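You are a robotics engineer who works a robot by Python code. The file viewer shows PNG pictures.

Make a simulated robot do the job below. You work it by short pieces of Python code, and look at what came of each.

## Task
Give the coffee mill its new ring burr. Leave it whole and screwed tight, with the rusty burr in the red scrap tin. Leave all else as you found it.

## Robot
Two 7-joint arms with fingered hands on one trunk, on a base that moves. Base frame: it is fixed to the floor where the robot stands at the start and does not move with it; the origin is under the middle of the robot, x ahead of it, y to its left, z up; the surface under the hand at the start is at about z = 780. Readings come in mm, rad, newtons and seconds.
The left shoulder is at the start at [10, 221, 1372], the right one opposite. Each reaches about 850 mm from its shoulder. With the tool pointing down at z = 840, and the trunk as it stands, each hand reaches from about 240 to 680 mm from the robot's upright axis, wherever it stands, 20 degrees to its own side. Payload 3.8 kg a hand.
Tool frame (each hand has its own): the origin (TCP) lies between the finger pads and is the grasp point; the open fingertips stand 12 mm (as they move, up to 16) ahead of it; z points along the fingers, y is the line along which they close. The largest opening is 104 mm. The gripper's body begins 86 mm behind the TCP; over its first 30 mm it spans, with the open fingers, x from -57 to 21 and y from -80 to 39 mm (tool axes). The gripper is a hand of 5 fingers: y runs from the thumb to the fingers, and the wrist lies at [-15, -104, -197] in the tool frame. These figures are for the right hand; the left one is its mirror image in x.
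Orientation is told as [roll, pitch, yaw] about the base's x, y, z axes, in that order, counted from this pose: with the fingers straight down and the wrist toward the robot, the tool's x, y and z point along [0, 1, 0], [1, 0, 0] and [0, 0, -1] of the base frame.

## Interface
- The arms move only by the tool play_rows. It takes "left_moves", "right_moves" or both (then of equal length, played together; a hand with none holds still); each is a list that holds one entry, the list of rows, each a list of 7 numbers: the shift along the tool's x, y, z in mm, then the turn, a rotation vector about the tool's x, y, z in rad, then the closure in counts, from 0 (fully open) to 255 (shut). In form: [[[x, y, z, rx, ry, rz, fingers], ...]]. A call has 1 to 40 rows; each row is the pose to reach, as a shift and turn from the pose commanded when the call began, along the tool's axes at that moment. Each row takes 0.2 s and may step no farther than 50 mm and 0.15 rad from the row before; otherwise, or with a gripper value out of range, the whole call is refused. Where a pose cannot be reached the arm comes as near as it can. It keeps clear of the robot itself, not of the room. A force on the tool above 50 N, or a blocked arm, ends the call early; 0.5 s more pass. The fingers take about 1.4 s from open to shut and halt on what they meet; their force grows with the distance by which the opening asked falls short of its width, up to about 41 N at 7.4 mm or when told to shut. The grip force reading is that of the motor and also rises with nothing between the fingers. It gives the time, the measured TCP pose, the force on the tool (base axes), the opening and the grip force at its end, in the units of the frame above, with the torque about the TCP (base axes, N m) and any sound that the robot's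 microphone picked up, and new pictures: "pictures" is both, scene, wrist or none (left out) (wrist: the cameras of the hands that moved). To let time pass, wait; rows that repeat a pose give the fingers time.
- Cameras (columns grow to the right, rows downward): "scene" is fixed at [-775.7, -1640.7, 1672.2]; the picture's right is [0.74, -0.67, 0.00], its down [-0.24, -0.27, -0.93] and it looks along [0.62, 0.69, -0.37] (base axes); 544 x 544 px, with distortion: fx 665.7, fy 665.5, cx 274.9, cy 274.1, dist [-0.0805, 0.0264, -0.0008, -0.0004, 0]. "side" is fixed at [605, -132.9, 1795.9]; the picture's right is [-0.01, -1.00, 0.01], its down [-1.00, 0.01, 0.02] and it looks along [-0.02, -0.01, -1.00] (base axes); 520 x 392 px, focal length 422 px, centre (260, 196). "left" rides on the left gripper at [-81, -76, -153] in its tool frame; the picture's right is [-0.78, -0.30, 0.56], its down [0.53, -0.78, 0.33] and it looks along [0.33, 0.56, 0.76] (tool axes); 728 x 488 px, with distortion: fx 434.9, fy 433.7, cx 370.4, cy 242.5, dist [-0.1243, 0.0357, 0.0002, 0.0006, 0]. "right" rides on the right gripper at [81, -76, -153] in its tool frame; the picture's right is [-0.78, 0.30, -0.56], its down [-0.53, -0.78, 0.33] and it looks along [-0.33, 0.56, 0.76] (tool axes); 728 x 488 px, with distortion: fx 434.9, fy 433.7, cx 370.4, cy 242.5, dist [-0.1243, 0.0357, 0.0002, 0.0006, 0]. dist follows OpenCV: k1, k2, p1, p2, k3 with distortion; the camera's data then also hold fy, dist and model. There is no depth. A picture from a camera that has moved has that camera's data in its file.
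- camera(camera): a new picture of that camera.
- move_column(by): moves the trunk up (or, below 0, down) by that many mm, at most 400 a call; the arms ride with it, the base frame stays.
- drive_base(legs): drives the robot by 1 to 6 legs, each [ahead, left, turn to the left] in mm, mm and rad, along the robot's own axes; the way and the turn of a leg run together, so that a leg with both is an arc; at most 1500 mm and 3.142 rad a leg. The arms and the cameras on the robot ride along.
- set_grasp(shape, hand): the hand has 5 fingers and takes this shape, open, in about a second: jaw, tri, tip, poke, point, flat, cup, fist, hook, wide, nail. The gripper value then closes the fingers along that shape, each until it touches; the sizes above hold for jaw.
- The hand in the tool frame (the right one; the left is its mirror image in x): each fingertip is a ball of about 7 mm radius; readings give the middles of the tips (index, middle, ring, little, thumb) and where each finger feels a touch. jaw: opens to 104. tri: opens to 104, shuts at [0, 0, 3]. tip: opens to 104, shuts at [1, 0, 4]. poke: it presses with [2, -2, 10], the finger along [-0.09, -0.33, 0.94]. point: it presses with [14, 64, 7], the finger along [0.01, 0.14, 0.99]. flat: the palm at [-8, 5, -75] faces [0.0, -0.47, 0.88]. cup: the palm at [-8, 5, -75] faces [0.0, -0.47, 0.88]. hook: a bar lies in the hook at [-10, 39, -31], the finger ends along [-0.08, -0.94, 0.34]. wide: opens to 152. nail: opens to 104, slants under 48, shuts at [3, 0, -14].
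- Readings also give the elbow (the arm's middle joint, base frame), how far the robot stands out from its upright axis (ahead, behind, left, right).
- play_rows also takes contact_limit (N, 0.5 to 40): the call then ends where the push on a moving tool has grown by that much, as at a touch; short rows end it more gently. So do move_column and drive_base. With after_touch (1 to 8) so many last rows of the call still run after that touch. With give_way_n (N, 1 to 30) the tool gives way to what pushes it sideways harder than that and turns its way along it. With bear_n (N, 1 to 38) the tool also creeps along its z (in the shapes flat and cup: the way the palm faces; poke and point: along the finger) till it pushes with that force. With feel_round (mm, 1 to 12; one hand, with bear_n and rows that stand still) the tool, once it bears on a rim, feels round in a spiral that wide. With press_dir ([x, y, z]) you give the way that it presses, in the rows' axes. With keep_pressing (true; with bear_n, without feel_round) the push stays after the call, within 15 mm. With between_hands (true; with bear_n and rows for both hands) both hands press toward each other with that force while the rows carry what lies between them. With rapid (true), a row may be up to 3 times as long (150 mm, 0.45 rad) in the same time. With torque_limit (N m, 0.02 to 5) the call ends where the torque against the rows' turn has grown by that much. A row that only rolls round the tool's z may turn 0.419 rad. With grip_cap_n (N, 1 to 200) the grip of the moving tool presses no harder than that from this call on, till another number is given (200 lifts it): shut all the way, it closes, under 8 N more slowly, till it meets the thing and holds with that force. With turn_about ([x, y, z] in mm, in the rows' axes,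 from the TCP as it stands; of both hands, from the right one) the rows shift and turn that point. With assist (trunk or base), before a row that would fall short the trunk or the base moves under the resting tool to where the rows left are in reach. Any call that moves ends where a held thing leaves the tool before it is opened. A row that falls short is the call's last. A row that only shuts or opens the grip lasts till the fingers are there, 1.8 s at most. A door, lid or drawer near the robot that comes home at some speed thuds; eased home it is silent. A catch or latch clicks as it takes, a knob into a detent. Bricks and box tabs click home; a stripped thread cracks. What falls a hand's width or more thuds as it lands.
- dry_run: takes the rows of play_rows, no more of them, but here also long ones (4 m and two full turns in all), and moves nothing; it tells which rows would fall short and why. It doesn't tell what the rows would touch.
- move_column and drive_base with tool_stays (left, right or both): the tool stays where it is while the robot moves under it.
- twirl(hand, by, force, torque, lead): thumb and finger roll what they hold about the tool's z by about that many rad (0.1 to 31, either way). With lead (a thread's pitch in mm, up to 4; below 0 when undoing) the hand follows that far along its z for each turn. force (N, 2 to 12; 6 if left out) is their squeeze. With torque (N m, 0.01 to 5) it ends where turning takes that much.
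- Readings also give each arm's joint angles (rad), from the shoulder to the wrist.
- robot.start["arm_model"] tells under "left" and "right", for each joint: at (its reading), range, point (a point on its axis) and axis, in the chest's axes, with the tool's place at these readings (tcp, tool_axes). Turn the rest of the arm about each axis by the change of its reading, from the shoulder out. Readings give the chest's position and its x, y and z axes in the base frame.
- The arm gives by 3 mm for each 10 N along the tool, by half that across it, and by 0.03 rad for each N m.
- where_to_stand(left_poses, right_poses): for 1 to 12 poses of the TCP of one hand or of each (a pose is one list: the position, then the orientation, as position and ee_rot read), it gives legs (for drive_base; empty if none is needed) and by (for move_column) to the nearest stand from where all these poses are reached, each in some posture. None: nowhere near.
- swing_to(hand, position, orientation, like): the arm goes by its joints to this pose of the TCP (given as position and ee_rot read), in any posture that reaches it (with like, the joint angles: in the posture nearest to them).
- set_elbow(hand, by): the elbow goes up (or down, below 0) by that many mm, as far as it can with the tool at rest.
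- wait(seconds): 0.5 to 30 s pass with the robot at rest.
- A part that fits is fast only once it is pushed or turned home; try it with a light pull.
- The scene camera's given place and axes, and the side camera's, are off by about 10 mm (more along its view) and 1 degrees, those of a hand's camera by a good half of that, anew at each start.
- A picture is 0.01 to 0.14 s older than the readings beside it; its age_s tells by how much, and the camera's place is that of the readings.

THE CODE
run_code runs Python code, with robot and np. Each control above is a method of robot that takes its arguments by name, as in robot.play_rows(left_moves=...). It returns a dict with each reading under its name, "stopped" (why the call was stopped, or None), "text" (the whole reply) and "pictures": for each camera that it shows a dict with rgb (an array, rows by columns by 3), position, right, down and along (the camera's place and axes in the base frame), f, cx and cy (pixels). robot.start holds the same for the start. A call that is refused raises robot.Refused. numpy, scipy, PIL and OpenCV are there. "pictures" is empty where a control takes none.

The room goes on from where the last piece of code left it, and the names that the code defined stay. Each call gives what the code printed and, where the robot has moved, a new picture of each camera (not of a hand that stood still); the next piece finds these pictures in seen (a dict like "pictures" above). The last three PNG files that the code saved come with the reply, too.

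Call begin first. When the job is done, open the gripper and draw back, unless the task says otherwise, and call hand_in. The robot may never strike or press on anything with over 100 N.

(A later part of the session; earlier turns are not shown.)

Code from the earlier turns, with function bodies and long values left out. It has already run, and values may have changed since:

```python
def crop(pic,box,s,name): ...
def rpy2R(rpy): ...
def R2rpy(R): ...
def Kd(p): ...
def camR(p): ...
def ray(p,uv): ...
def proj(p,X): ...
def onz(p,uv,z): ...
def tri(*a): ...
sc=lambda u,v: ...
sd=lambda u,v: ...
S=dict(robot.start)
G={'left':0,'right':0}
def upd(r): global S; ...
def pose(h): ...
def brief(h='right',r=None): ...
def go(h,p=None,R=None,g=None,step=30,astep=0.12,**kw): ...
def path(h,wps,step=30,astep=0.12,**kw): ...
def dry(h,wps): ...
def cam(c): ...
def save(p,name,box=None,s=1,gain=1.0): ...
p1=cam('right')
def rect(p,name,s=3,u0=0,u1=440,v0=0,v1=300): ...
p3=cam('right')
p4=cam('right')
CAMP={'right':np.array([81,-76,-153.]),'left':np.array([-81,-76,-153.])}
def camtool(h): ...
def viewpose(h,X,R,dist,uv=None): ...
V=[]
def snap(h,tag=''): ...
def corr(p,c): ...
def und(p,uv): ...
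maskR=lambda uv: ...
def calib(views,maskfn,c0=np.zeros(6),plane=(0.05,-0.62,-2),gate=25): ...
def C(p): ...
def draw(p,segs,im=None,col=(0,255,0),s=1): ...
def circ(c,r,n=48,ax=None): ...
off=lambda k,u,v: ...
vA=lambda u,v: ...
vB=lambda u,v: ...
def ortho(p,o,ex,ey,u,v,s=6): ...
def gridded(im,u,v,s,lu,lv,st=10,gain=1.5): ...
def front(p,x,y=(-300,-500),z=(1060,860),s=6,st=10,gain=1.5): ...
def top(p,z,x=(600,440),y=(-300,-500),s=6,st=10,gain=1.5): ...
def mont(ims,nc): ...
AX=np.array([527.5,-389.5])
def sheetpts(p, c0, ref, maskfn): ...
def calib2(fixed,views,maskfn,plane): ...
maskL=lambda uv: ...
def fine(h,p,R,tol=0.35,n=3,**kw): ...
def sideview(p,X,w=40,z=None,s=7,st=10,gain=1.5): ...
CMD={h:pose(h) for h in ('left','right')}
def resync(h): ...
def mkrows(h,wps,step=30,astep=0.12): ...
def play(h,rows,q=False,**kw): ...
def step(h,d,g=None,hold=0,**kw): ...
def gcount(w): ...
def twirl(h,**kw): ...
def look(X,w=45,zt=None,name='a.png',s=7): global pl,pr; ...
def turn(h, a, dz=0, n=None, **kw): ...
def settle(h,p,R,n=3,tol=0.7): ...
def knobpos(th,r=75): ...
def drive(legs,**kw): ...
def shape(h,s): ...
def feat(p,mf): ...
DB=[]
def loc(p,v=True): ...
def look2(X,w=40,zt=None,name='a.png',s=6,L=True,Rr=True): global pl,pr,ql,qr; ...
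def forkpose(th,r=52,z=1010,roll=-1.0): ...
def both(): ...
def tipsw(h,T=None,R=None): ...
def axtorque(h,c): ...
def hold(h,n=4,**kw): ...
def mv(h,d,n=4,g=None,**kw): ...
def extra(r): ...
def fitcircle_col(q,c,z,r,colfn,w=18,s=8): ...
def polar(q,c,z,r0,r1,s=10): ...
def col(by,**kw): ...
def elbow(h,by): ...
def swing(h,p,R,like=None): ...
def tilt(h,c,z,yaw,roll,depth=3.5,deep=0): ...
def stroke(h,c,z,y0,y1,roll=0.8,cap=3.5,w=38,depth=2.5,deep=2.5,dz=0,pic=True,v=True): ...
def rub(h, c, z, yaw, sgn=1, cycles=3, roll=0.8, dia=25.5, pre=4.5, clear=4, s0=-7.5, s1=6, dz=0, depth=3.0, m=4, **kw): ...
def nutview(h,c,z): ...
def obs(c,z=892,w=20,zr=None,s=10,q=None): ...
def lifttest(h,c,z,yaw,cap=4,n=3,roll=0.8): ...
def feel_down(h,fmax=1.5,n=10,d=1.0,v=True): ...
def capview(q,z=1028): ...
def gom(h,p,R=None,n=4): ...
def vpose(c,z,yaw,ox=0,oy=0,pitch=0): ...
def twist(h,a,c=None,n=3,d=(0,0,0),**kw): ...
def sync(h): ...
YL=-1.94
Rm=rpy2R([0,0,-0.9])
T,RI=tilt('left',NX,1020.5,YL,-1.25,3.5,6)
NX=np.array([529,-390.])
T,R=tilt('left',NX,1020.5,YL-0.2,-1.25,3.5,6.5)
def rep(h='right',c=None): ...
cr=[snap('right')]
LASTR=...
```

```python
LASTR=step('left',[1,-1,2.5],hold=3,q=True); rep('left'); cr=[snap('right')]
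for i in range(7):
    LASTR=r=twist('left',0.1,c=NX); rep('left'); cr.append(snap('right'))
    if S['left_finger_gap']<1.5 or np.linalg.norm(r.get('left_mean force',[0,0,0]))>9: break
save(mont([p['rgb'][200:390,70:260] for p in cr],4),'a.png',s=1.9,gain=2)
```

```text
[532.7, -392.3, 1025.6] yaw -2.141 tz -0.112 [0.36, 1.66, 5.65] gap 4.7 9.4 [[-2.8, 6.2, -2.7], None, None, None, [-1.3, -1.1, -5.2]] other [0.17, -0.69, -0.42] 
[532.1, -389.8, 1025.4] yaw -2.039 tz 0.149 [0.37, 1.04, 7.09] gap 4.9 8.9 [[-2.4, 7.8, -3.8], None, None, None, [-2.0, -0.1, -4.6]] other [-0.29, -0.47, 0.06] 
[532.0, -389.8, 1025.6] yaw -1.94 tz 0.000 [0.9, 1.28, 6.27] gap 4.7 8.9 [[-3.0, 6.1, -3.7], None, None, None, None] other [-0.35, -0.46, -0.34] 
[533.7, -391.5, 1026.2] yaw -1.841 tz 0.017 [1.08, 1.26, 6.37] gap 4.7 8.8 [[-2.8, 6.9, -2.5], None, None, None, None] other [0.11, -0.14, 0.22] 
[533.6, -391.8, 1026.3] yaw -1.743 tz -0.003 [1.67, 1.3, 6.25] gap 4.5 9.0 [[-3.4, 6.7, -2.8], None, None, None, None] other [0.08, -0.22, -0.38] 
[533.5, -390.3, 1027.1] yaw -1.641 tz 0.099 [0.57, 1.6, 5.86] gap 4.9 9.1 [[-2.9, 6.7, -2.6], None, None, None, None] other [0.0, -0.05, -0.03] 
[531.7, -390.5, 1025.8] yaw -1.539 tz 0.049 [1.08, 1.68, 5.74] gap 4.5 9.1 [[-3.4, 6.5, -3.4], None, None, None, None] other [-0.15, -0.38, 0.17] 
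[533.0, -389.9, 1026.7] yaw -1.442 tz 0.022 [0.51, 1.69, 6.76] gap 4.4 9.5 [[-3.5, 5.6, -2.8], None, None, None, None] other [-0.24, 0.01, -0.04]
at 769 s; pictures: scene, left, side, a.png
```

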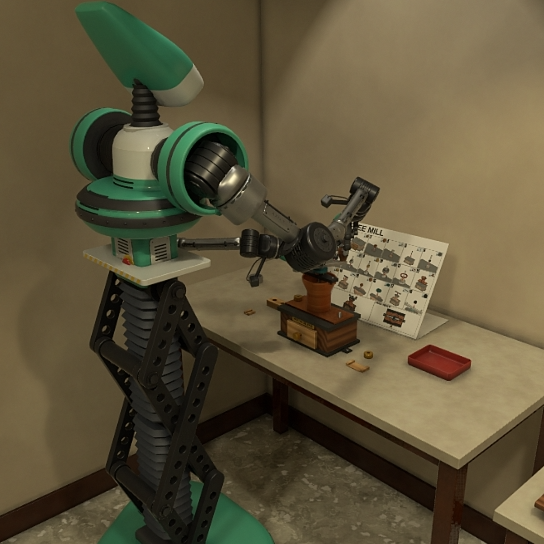

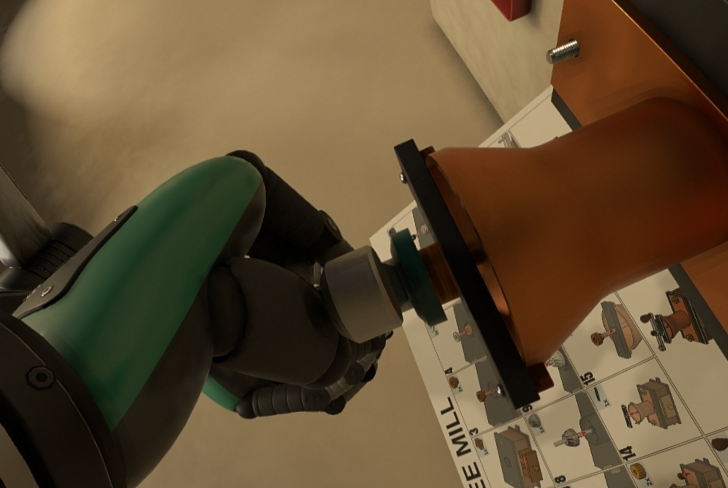

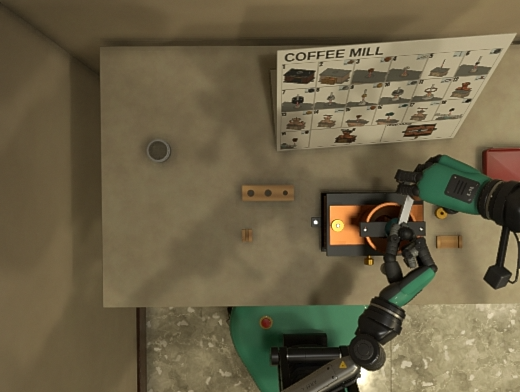

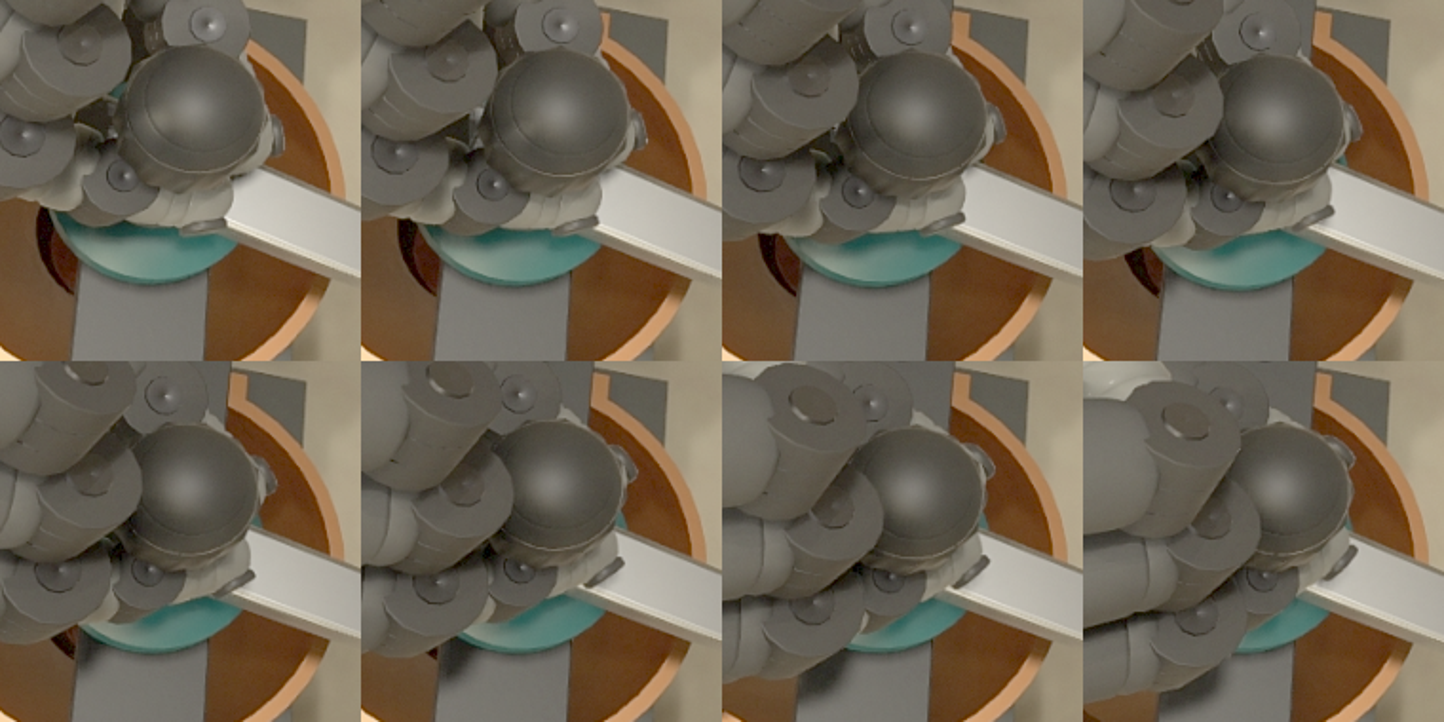

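```python
q=loc(cr[-1]); save(np.hstack([top(q,z,(555,505),(-365,-415),8,gain=2,st=5) for z in (1029,1040,1048)]),'b.png')
step('right',[0,0,0],g=gcount(52),hold=1); go('right',[599,-416,1090],step=8)
Rv=rpy2R([0,-0.9,0.9]); tv=viewpose('right',[528,-390,1025],Rv,270,(200,220)); print(tv,tv+Rv@CAMP['right'])
dry('right',[([600,-520,1100],),(tv,Rv)])
```

```text
right n 786 E [-0.68 -0.6   0.96] rot [-1.44 -0.35 -1.03] tcp [ 598.18 -414.3  1046.54]
t=769.9 right p=[597.3, -414.9, 1047.5] rot=[0.0, -0.003, 1.125] F=[-0.2, -0.3, 0.2] M=[0.0, 0.01, 0.02] gap=51.2 gf=0.1 stop=None
t=771.6 right p=[599.6, -416.0, 1090.9] rot=[0.0, -0.003, 1.125] F=[0.7, 0.4, 0.1] M=[0.02, 0.02, -0.01] gap=51.2 gf=0.1 stop=None
[ 530.61 -515.99 1045.21] [ 363.29 -596.52 1080.78]
every row is in reach
right fingertips at the last pose, as now bent (base frame): [[538.0, -492.0, 1069.0], [553.0, -503.0, 1069.0], [521.0, -569.0, 1074.0], [527.0, -581.0, 1077.0], [519.0, -531.0, 1017.0]]
at 772 s; pictures: scene, right, side, b.png
```

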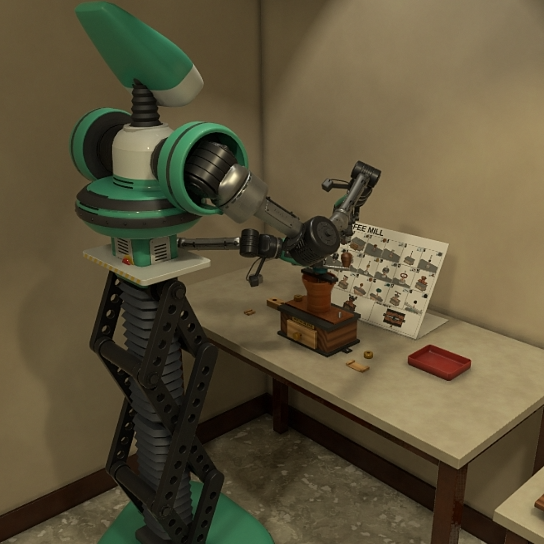

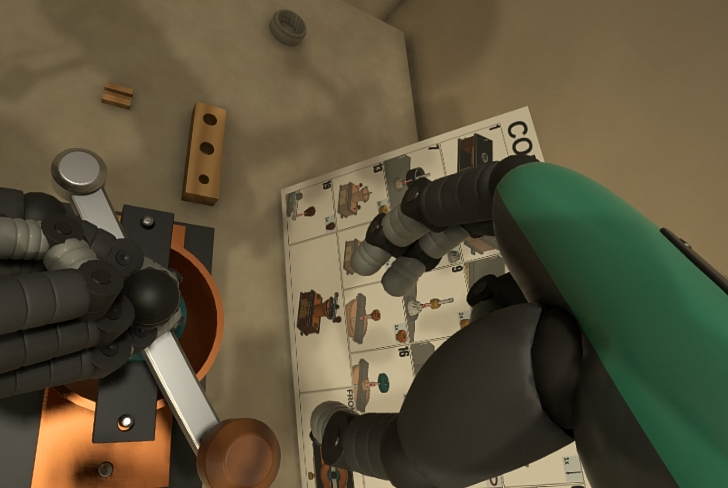

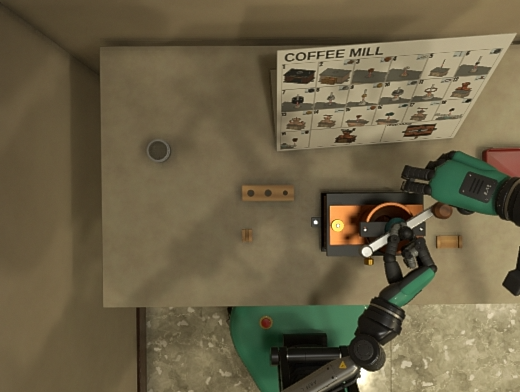

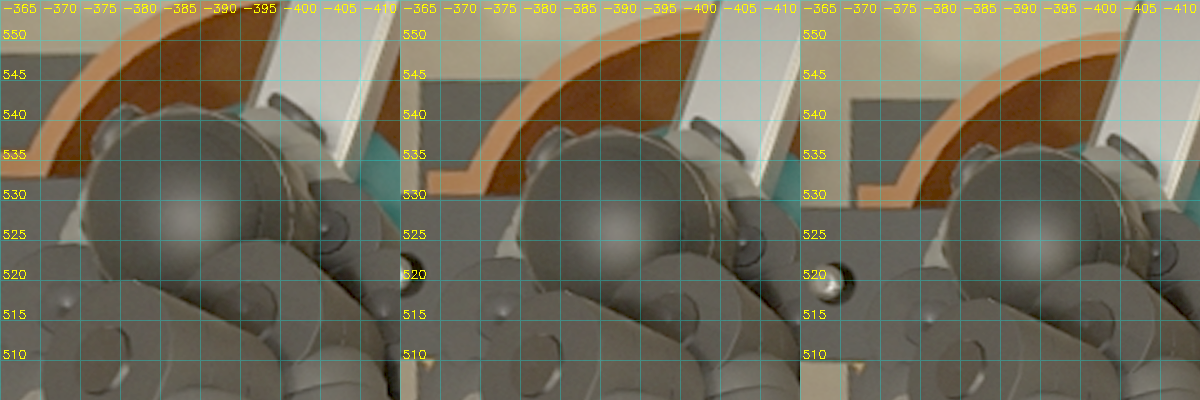

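```python
tv=viewpose('right',[528,-390,1025],Rv,315,(200,220))
path('right',[([600,-540,1110],),(tv+[0,0,40],Rv),(tv,Rv)]); brief('left')
pr=snap('right'); qr=C(pr); save(sideview(qr,[528,-390,1020],50,s=10,gain=1.8),'a.png')
```

```text
t=775.1 right p=[501.9, -551.0, 1055.6] rot=[0.0, -0.904, 0.904] F=[0.3, -0.7, 0.6] M=[0.04, 0.01, 0.0] gap=51.2 gf=0.1 stop=None
t=775.1 left p=[532.3, -388.9, 1025.1] rot=[1.252, -0.002, -1.44] F=[1.5, 0.8, 3.7] M=[-0.05, 0.21, -0.16] gap=4.7 gf=9.4 stop=None
at 775 s; pictures: scene, right, side, a.png
```

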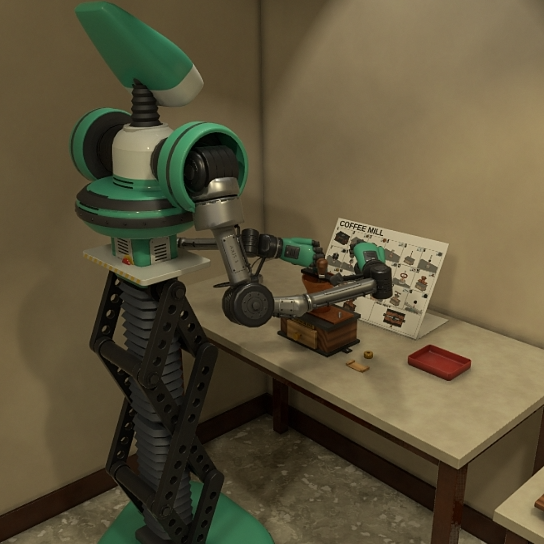

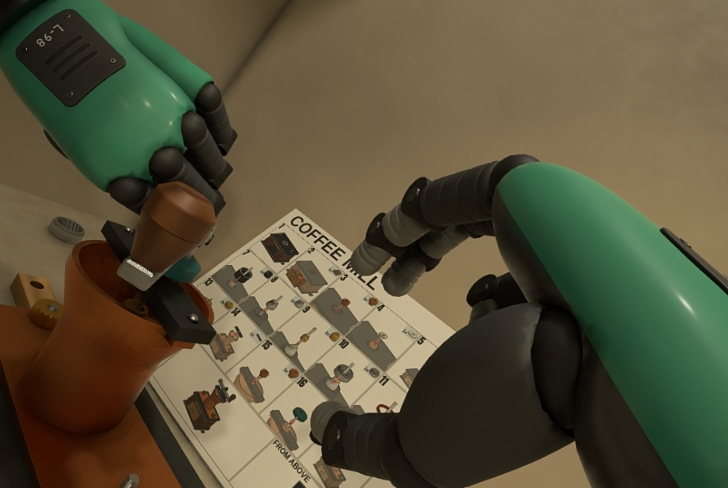

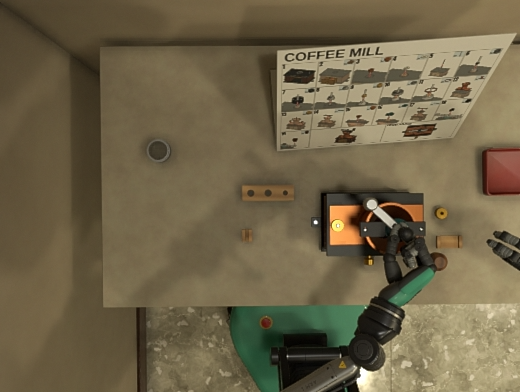

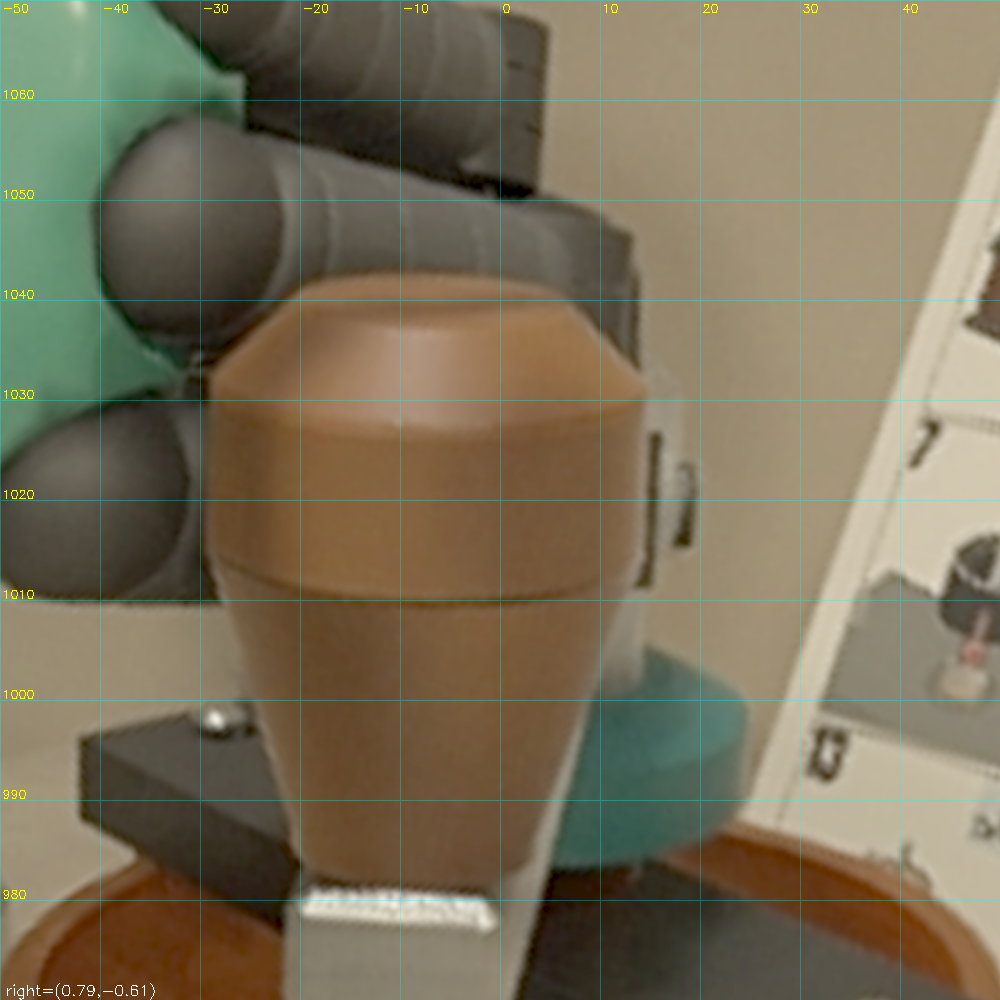

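```python
Rv=rpy2R([0,-0.85,1.4]); tv=viewpose('right',[528,-390,1025],Rv,290,(200,220)); print(tv)
dry('right',[(tv,Rv)])
path('right',[(tv,Rv)]); brief('left')
pr=snap('right'); qr=C(pr); save(sideview(qr,[528,-390,1010],55,s=9,gain=1.8),'a.png')
```

```text
[ 587.55 -517.24 1055.14]
every row is in reach
right fingertips at the last pose, as now bent (base frame): [[584.0, -491.0, 1077.0], [601.0, -494.0, 1077.0], [605.0, -567.0, 1086.0], [616.0, -574.0, 1089.0], [585.0, -537.0, 1027.0]]
t=778.3 right p=[587.8, -517.9, 1055.2] rot=[0.003, -0.851, 1.399] F=[-0.3, 0.1, 0.3] M=[-0.03, -0.02, 0.01] gap=51.2 gf=0.1 stop=None
t=778.3 left p=[533.5, -388.4, 1025.4] rot=[1.25, 0.0, -1.442] F=[-0.8, 3.4, 8.6] M=[-0.03, -0.09, 0.01] gap=4.6 gf=8.8 stop=None
at 779 s; pictures: scene, right, side, a.png
```

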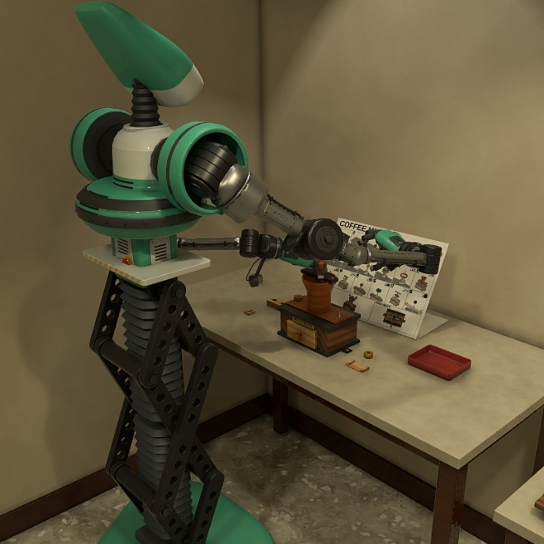

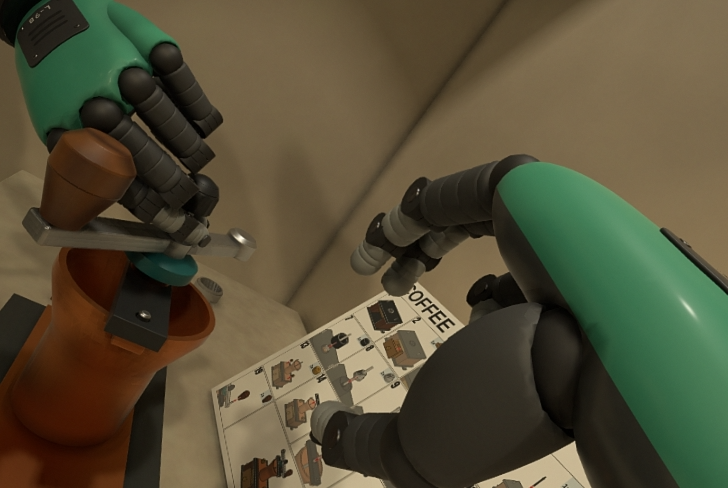

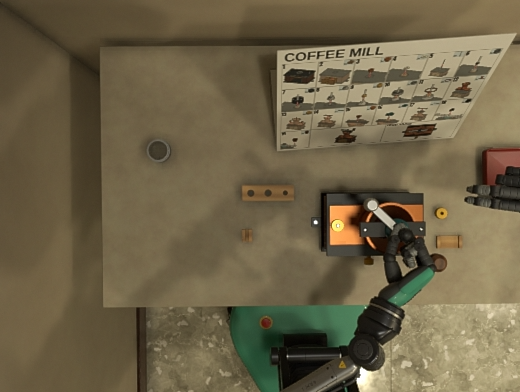

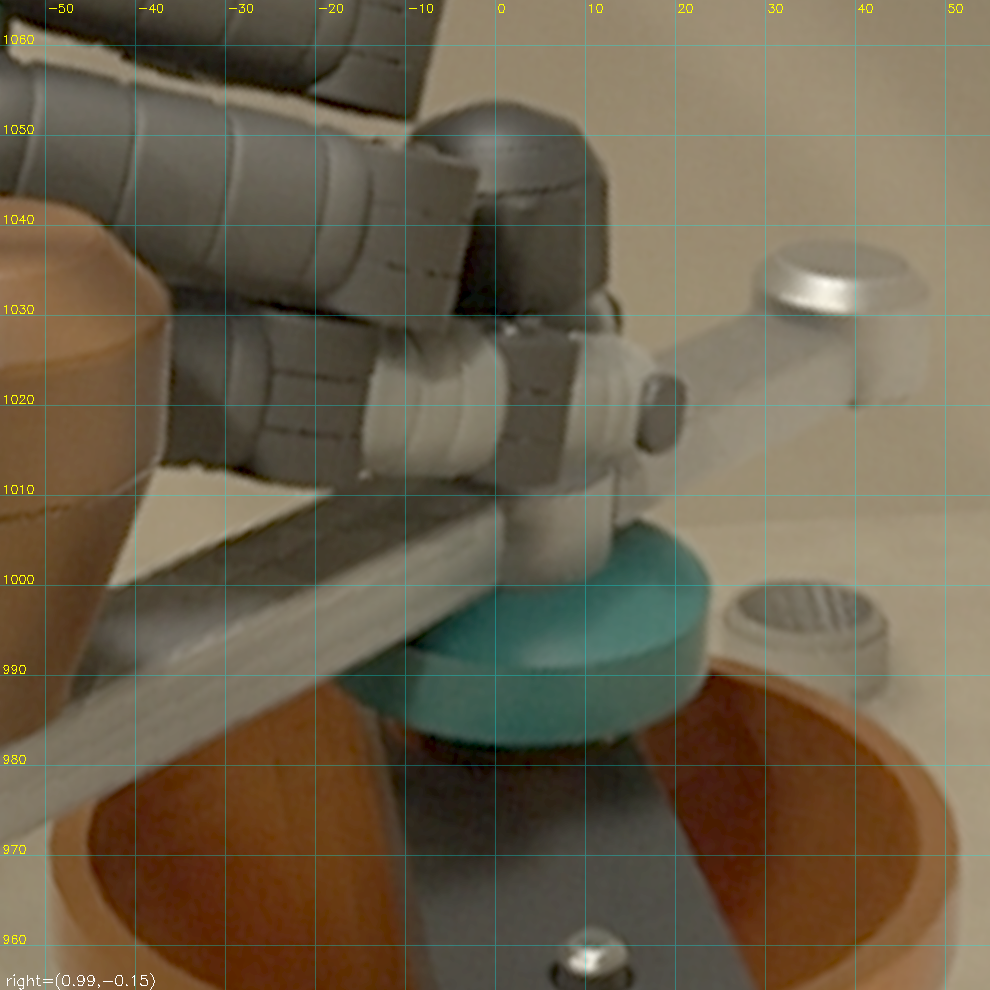

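```python
import inspect
r=robot.wait(seconds=0.5)
print(r['text'])
```

```text
time_s: 779.2
left_position: [533.3, -388.7, 1025.0]
left_ee_rot: [1.25, 0.002, -1.442]
left_ft_force: [8.3, -1.4, 4.7]
left_mean force: [1.1, 3.47, 7.25]
left_moment: [-0.04, 0.51, -0.13]
left_finger_gap: 5.1
left_grip_force: 9.1
left_shape: tip
left_fingertips: [[-1.3, 7.3, 2.4], [8.7, -1.2, -58.2], [25.2, -4.6, -66.0], [38.0, -6.3, -70.1], [0.5, -1.5, 0.0]]
left_touch: [[-1.9, 7.5, -4.8], -, -, -, [-1.2, 2.0, -6.3]]
left_joint angles: [0.281, 0.223, -1.0, 1.702, -0.56, -0.578, -0.417]
left_elbow: [156.8, -34.9, 1097.5]
right_position: [587.9, -518.1, 1055.2]
right_ee_rot: [0.003, -0.851, 1.399]
right_ft_force: [0.3, 0.0, 0.3]
right_mean force: [0.15, 0.02, 0.05]
right_moment: [0.01, 0.02, 0.01]
right_finger_gap: 51.2
right_grip_force: 0.0
right_shape: tri
right_fingertips: [[9.0, 33.1, 4.6], [-9.2, 33.1, 3.1], [-25.3, -6.7, -55.3], [-37.5, -8.1, -60.4], [0.6, -34.1, 3.1]]
right_joint angles: [0.77, 0.386, -0.026, 0.56, 1.768, -1.698, -1.78]
right_elbow: [270.5, -626.8, 1203.8]
trunk travel left (down, up): [-443.0, 13.0]
robot x, y, heading: [48.8, -297.9, 0.005]
stands out: [592.0, 335.0, 331.0, 481.0]
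chest position: [19.1, -296.8, 1373.5]
chest axes: [[1.0, 0.0017, -0.0005], [-0.0017, 1.0, -0.0006], [0.0005, 0.0006, 1.0]]
at 779 s; pictures: scene, side
```

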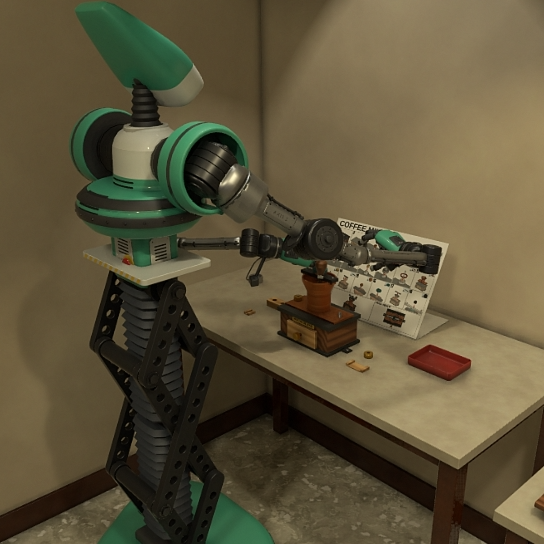

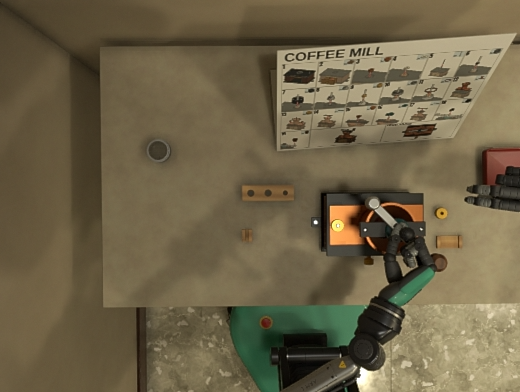

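```python
pr=snap('right'); pl=snap('left')
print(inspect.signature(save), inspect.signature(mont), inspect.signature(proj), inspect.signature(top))
save(pr['rgb'],'r.png'); save(pl['rgb'],'l.png')
qr=loc(pr)
save(sideview(qr,[AX[0],AX[1],1025],45,s=9),'a.png')
```

```text
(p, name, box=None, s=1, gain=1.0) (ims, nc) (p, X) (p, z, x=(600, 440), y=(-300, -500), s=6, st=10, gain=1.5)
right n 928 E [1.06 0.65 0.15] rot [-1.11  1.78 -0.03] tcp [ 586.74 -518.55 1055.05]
at 780 s; pictures: r.png, l.png, a.png
```

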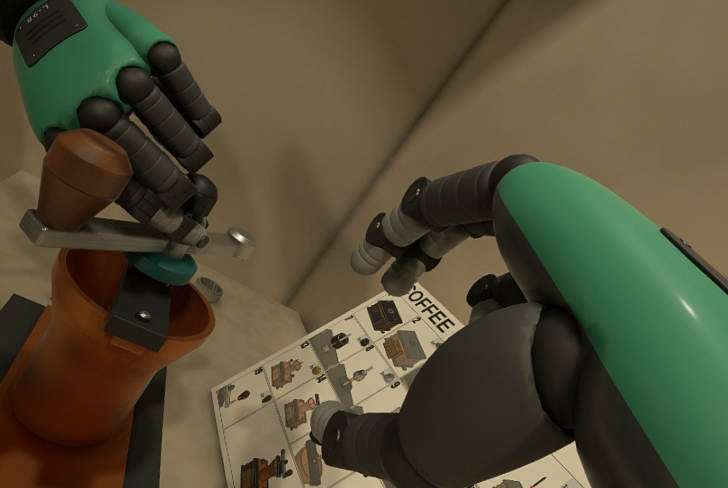

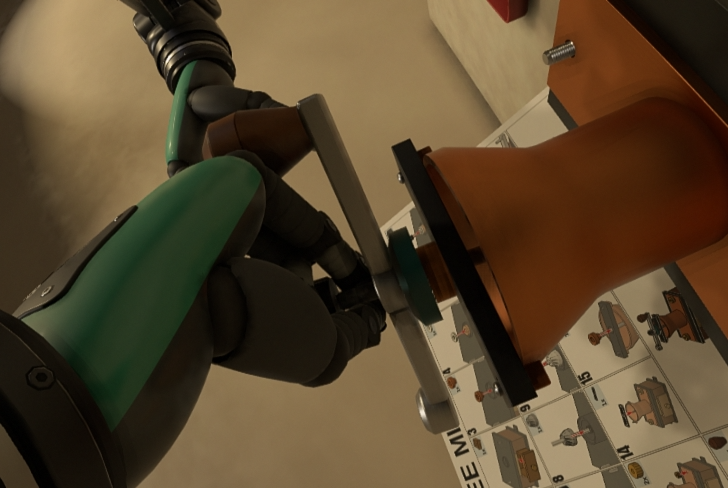

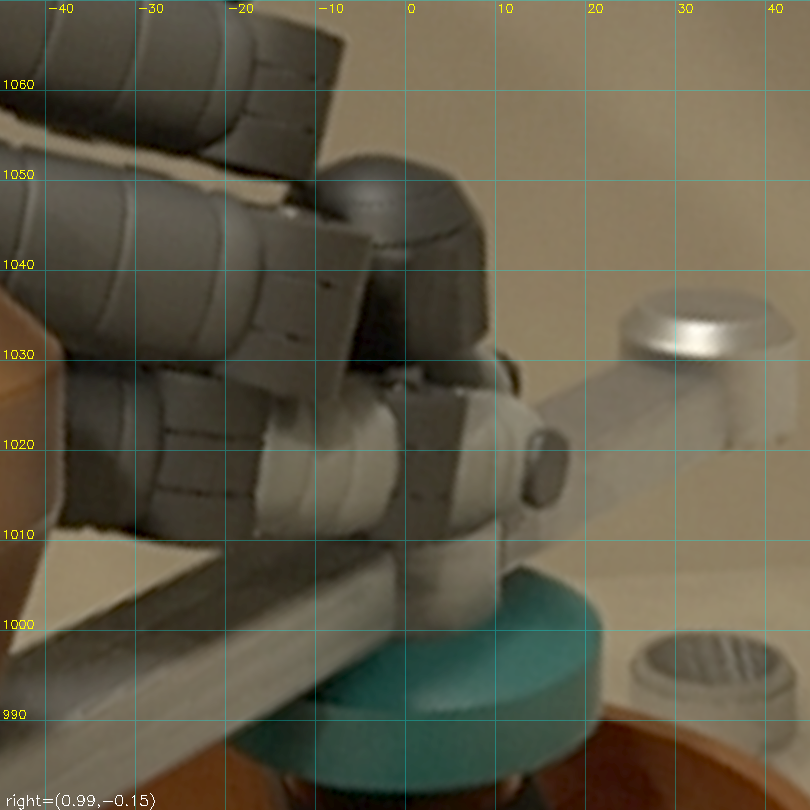

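```python
print(CMD['left'][0], G)
mv('left',[0,0,1.5]); mv('left',[0,0,1.5])
ims=[]
def shot(w=35,z=1030,s=6):
    p=snap('right'); q=dict(qr); q['rgb']=p['rgb']; return sideview(q,[AX[0],AX[1],z],w,s=s)
ims.append(shot())
for w in (10,15):
    mv('left',[0,0,0],g=gcount(w)); ims.append(shot())
save(mont(ims,3),'a.png')
```

```text
[ 533.41 -389.75 1024.1 ] {'left': 255.0, 'right': 126.2621359223301}
  d [0.  0.  1.5] p [533.6, -388.9, 1025.5] Fm [0.69, 2.77, 6.13] M [0.02, 0.12, 0.01] gap 5.0 9.2 
  d [0.  0.  1.5] p [533.5, -389.9, 1025.9] Fm [0.52, 2.51, 3.14] M [0.0, -0.07, 0.01] gap 4.7 8.7 
  d [0 0 0] p [533.2, -391.1, 1026.8] Fm [0.4, 1.33, -0.01] M [0.0, 0.02, -0.01] gap 9.8 0.0 
  d [0 0 0] p [533.0, -390.7, 1027.0] Fm [-0.24, 0.54, -1.14] M [-0.01, 0.0, -0.04] gap 13.6 0.2
at 785 s; pictures: scene, left, side, a.png
```

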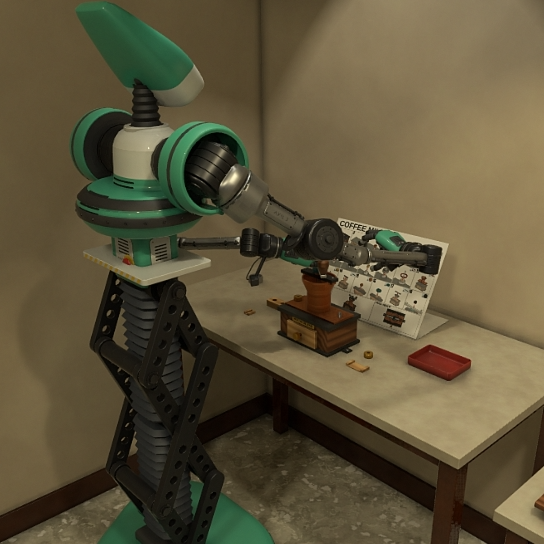

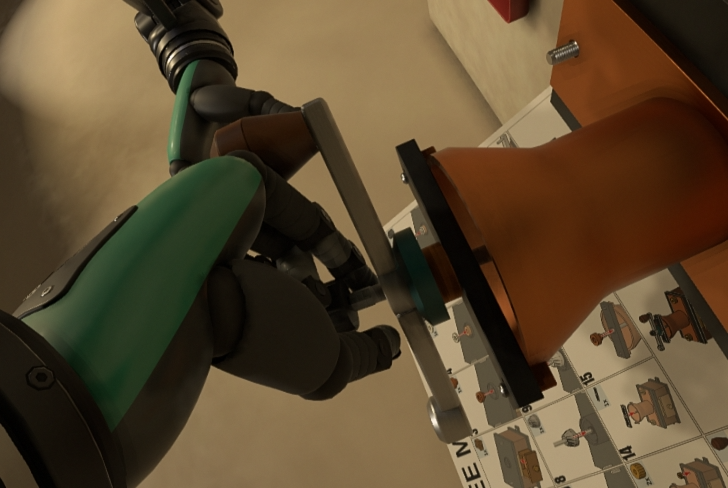

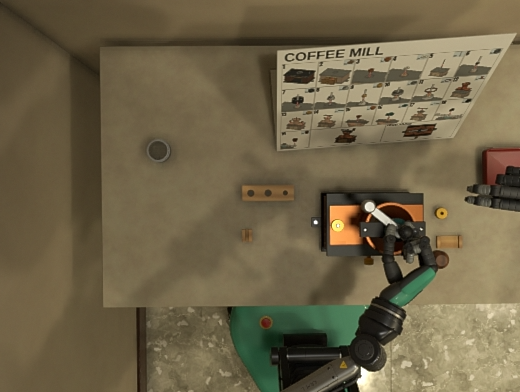

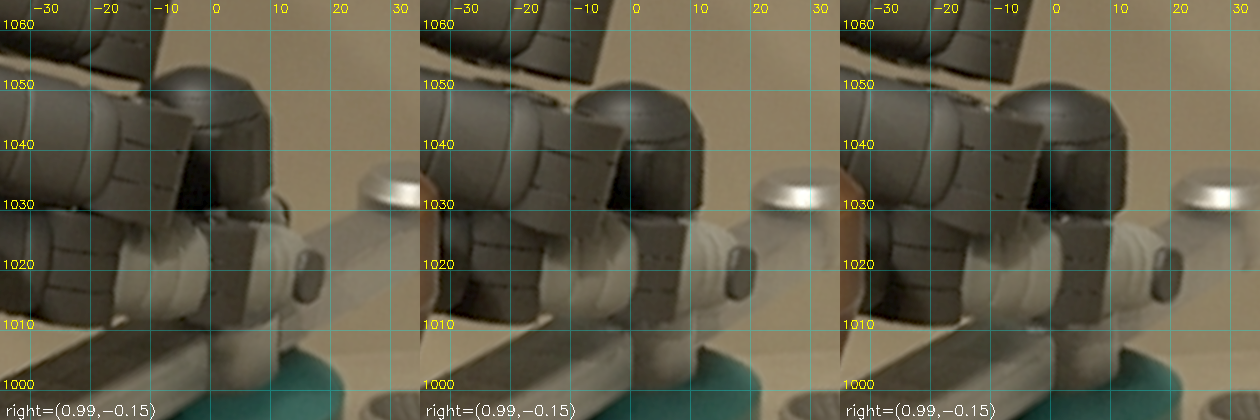

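```python
pl=snap('left'); ql=loc(pl)
save(pl['rgb'],'l.png',(270,220,470,380),5,2.2)
save(sideview(ql,[AX[0],AX[1],1020],40,s=10,gain=2.2),'a.png')
print(S['left_touch'],S['left_fingertips'])
```

```text
left n 1230 E [1.23 1.23 0.23] rot [-3.48 -1.4  -0.4 ] tcp [ 531.77 -391.93 1026.77]
[[4.2, 16.5, -6.5], [10.8, 7.7, -23.8], None, None, None] [[-0.2, 14.4, 3.4], [8.3, -4.1, -47.1], [25.6, -7.5, -55.0], [36.5, -8.3, -62.0], [-0.1, -14.9, 3.2]]
at 785 s; pictures: l.png, a.png
```

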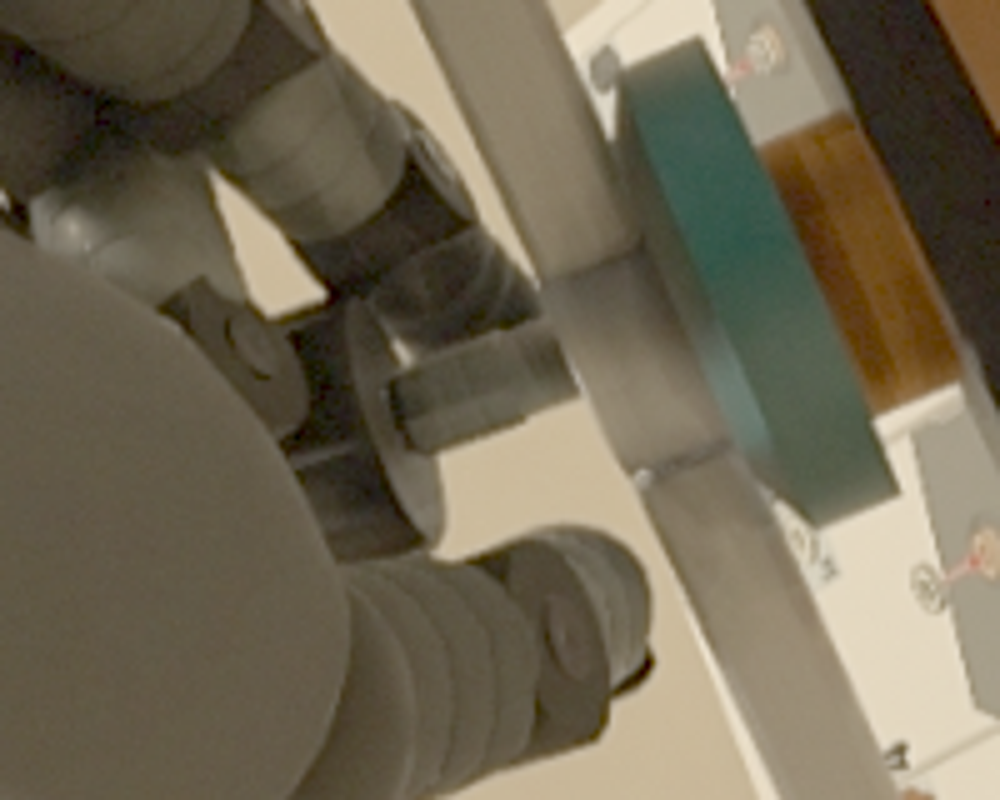

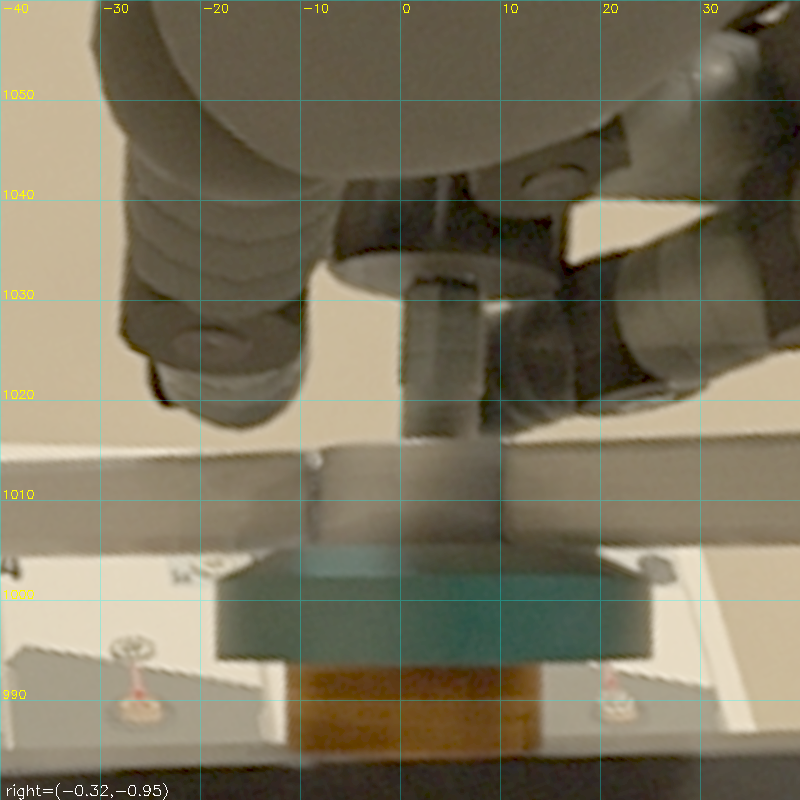

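```python
def shotL(w=35,z=1022,s=6):
    p=snap('left'); q=loc(p); return sideview(q,[AX[0],AX[1],z],w,s=s,gain=2.0)
ims=[]
mv('left',[-1.5,-1,0],g=gcount(22)); ims.append(shotL()); print(S['left_touch'])
mv('left',[-2,0,0],g=gcount(30)); ims.append(shotL()); print(S['left_touch'])
mv('left',[-2,0,0],g=gcount(38)); ims.append(shotL()); print(S['left_touch'])
save(mont(ims,3),'a.png')
```

```text
d [-1.5 -1.   0. ] p [531.4, -392.0, 1026.3] Fm [0.12, 0.2, 0.02] M [0.0, 0.03, 0.01] gap 20.8 0.1 
left n 1101 E [ 0.42 -0.15  0.66] rot [-2.92  0.13  0.92] tcp [ 530.98 -391.85 1025.64]
[[4.2, 16.5, -6.5], [10.8, 7.7, -23.8], None, None, None]
  d [-2  0  0] p [529.8, -390.6, 1027.2] Fm [0.41, 0.19, 0.02] M [-0.02, 0.01, 0.0] gap 27.5 0.1 
left n 1054 E [1.81 2.17 0.44] rot [-2.37 -1.19 -0.43] tcp [ 527.99 -392.77 1026.76]
[[4.2, 16.5, -6.5], [10.8, 7.7, -23.8], None, None, None]
  d [-2  0  0] p [528.1, -389.8, 1027.0] Fm [0.56, 0.81, 0.07] M [-0.02, -0.01, 0.01] gap 35.9 0.1 
left n 1199 E [0.75 1.06 0.63] rot [-1.27 -0.65  0.29] tcp [ 527.35 -390.86 1026.37]
[[-2.0, 42.2, -44.9], None, None, None, None]
at 788 s; pictures: scene, left, side, a.png
```

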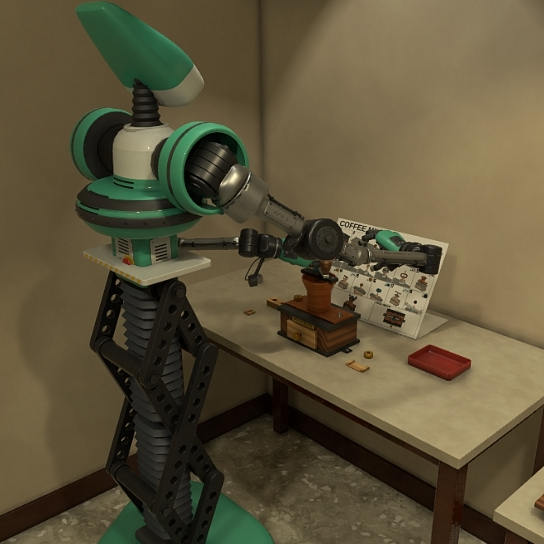

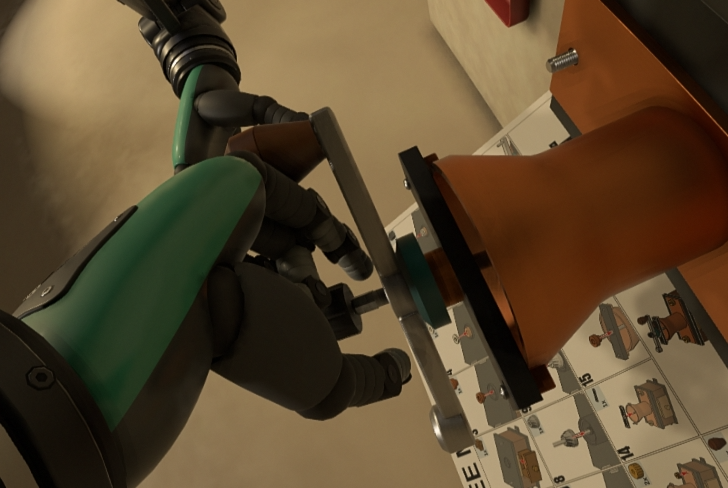

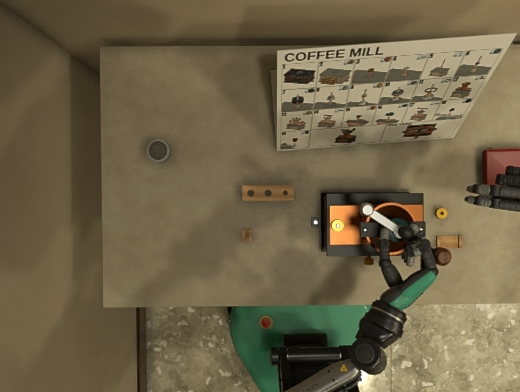

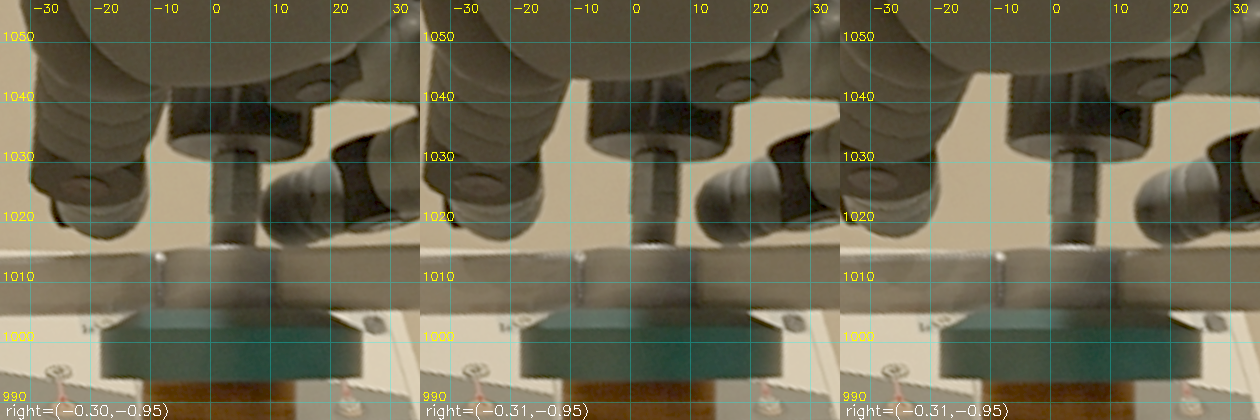

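```python
XA=np.vstack([X for X,d in DB]); c0=XA.mean(0); u,s_,vt=np.linalg.svd(XA-c0,full_matrices=False); nS=vt[2]*np.sign(-vt[2][0])
exS=np.cross([0,0,1],nS); exS/=np.linalg.norm(exS); 
if exS[1]>0: exS=-exS
eyS=np.cross(nS,exS); 
if eyS[2]>0: eyS=-eyS
print(c0,nS,exS,eyS,((XA-c0)@exS).min(),((XA-c0)@exS).max(),((XA-c0)@eyS).min(),((XA-c0)@eyS).max())
rows=[]
for i,p in enumerate(V):
    if p['h'] not in('left','right'): continue
    q=C(p); d=(q['position']-c0)@nS
    rows.append((i,p['h'],round(d),np.round(q['position']),round(float(np.array(q['along'])@-nS),2)))
for r_ in sorted(rows,key=lambda a:a[2])[:25]: print(r_)
```

```text
[ 780.64 -386.19  907.36] [-0.86 -0.05  0.5 ] [ 0.06 -1.    0.  ] [-0.5  -0.03 -0.87] -224.04266067614202 236.47231197410318 -153.22415957000626 146.82585391796323
(103, 'right', 312, array([ 481., -577.,  994.]), 0.9)
(52, 'right', 337, array([ 476., -523., 1042.]), 0.88)
(53, 'right', 337, array([ 476., -520., 1043.]), 0.88)
(50, 'right', 338, array([ 476., -527., 1043.]), 0.88)
(51, 'right', 338, array([ 477., -525., 1045.]), 0.88)
(55, 'right', 340, array([ 475., -534., 1043.]), 0.83)
(68, 'right', 350, array([ 463., -521., 1044.]), 0.88)
(69, 'right', 350, array([ 463., -521., 1044.]), 0.88)
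(67, 'right', 351, array([ 460., -515., 1043.]), 0.9)
(66, 'right', 354, array([ 458., -509., 1044.]), 0.91)
(65, 'right', 356, array([ 454., -506., 1042.]), 0.92)
(64, 'right', 357, array([ 453., -500., 1043.]), 0.93)
(63, 'right', 359, array([ 451., -494., 1044.]), 0.93)
(60, 'right', 360, array([ 449., -485., 1044.]), 0.93)
(77, 'right', 360, array([ 448., -472., 1043.]), 0.92)
(82, 'right', 360, array([ 448., -473., 1044.]), 0.92)
(84, 'right', 360, array([ 447., -474., 1042.]), 0.92)
(86, 'right', 360, array([ 450., -499., 1044.]), 0.93)
(87, 'right', 360, array([ 449., -499., 1044.]), 0.93)
(88, 'right', 360, array([ 450., -499., 1044.]), 0.93)
(95, 'right', 360, array([ 450., -499., 1045.]), 0.93)
(97, 'right', 360, array([ 450., -498., 1045.]), 0.93)
(47, 'right', 361, array([ 448., -494., 1043.]), 0.93)
(58, 'right', 361, array([ 447., -487., 1044.]), 0.93)
(62, 'right', 361, array([ 448., -488., 1043.]), 0.94)
at 788 s; pictures: none, as the robot has not moved
```

```python
def isp(v): return isinstance(v,dict) and 'rgb' in v
for k,v in list(globals().items()):
    if isp(v): print(k,np.round(v['position']),round(float((np.array(v['position'])-c0)@nS)))
    elif isinstance(v,(list,tuple)) and len(v) and any(isp(a) for a in v): print(k,'list',len(v))
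    elif isinstance(v,dict) and len(v) and any(isp(a) for a in v.values()): print(k,'dict',list(v.keys())[:10])
for i in range(12): 
    q=C(V[i]) if V[i]['h'] in('left','right') else V[i]; print(i,V[i]['h'],V[i]['tag'],np.round(q['position']),np.round(q['along'],2))
```

```text
seen dict ['scene', 'right', 'left', 'side']
P dict ['scene', 'right', 'left', 'side']
v [ 605. -133. 1796.] 584
p1 [ 620. -242. 1109.] 233
p2 [ 519. -401. 1248.] 398
p3 [ 642. -538. 1114.] 230
p4 [ 625. -422. 1098.] 232
V list 190
p [ 348. -336.  998.] 417
VC list 9
q [ 342. -328.  999.] 422
VL list 5
pl [ 354. -335.  998.] 412
pr [ 481. -665. 1098.] 368
c [ 430. -370. 1218.] 458
VLC list 5
ci [ 488.  -94. 1221.] 396
ql [ 347. -329.  999.] 418
qr [ 487. -650. 1100.] 363
Rs list 12
sel list 6
qs list 2
p_before [ 450. -308. 1178.] 417
qB [ 295. -307. 1024.] 475
p_b [ 433. -492. 1054.] 379
ps list 4
cr list 8
l0 [ 241. -310.  940.] 479
po [ 451. -526. 1055.] 366
Q0 [ 233. -306.  936.] 483
p_hold [ 442. -511. 1069.] 380
q150 [ 502. -421. 1188.] 383
q154 [ 463. -385. 1190.] 416
Ls list 9
0 right  [ 354. -403. 1204.] [ 0.64 -0.65 -0.4 ]
1 right A [ 326. -321. 1117.] [ 0.64 -0.66 -0.4 ]
2 right B [ 295. -307. 1025.] [ 0.73 -0.69  0.  ]
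3 right cal [ 358. -214. 1203.] [ 0.19 -0.81 -0.56]
4 right cal [ 420. -339. 1242.] [ 0.32 -0.57 -0.76]
5 right cal [ 407. -393. 1233.] [ 0.55 -0.35 -0.76]
6 right cal [ 345. -542. 1221.] [ 0.71  0.07 -0.7 ]
7 right cal [ 290. -590. 1219.] [ 0.77  0.12 -0.63]
8 right cal [ 341. -301. 1215.] [ 0.66 -0.56 -0.5 ]
9 left cal [ 406. -239. 1202.] [ 0.86  0.17 -0.49]
10 left cal [ 474.  -75. 1215.] [ 0.76 -0.31 -0.57]
11 left cal [ 416. -101. 1155.] [ 0.94 -0.24 -0.23]
at 788 s; pictures: none, as the robot has not moved
```

```python
for n,pp in (('a',p1),('b',p4),('c',p3)):
    pp=dict(pp); pp.setdefault('h','right')
    try: q=loc(pp)
    except Exception as e: print(e); q=pp
    im=ortho(q,c0,exS,eyS,(-230,240),(-130,60),3.2)
    save(im,n+'.png',None,1,1.2)
```

```text
at 788 s; pictures: a.png, b.png, c.png
```

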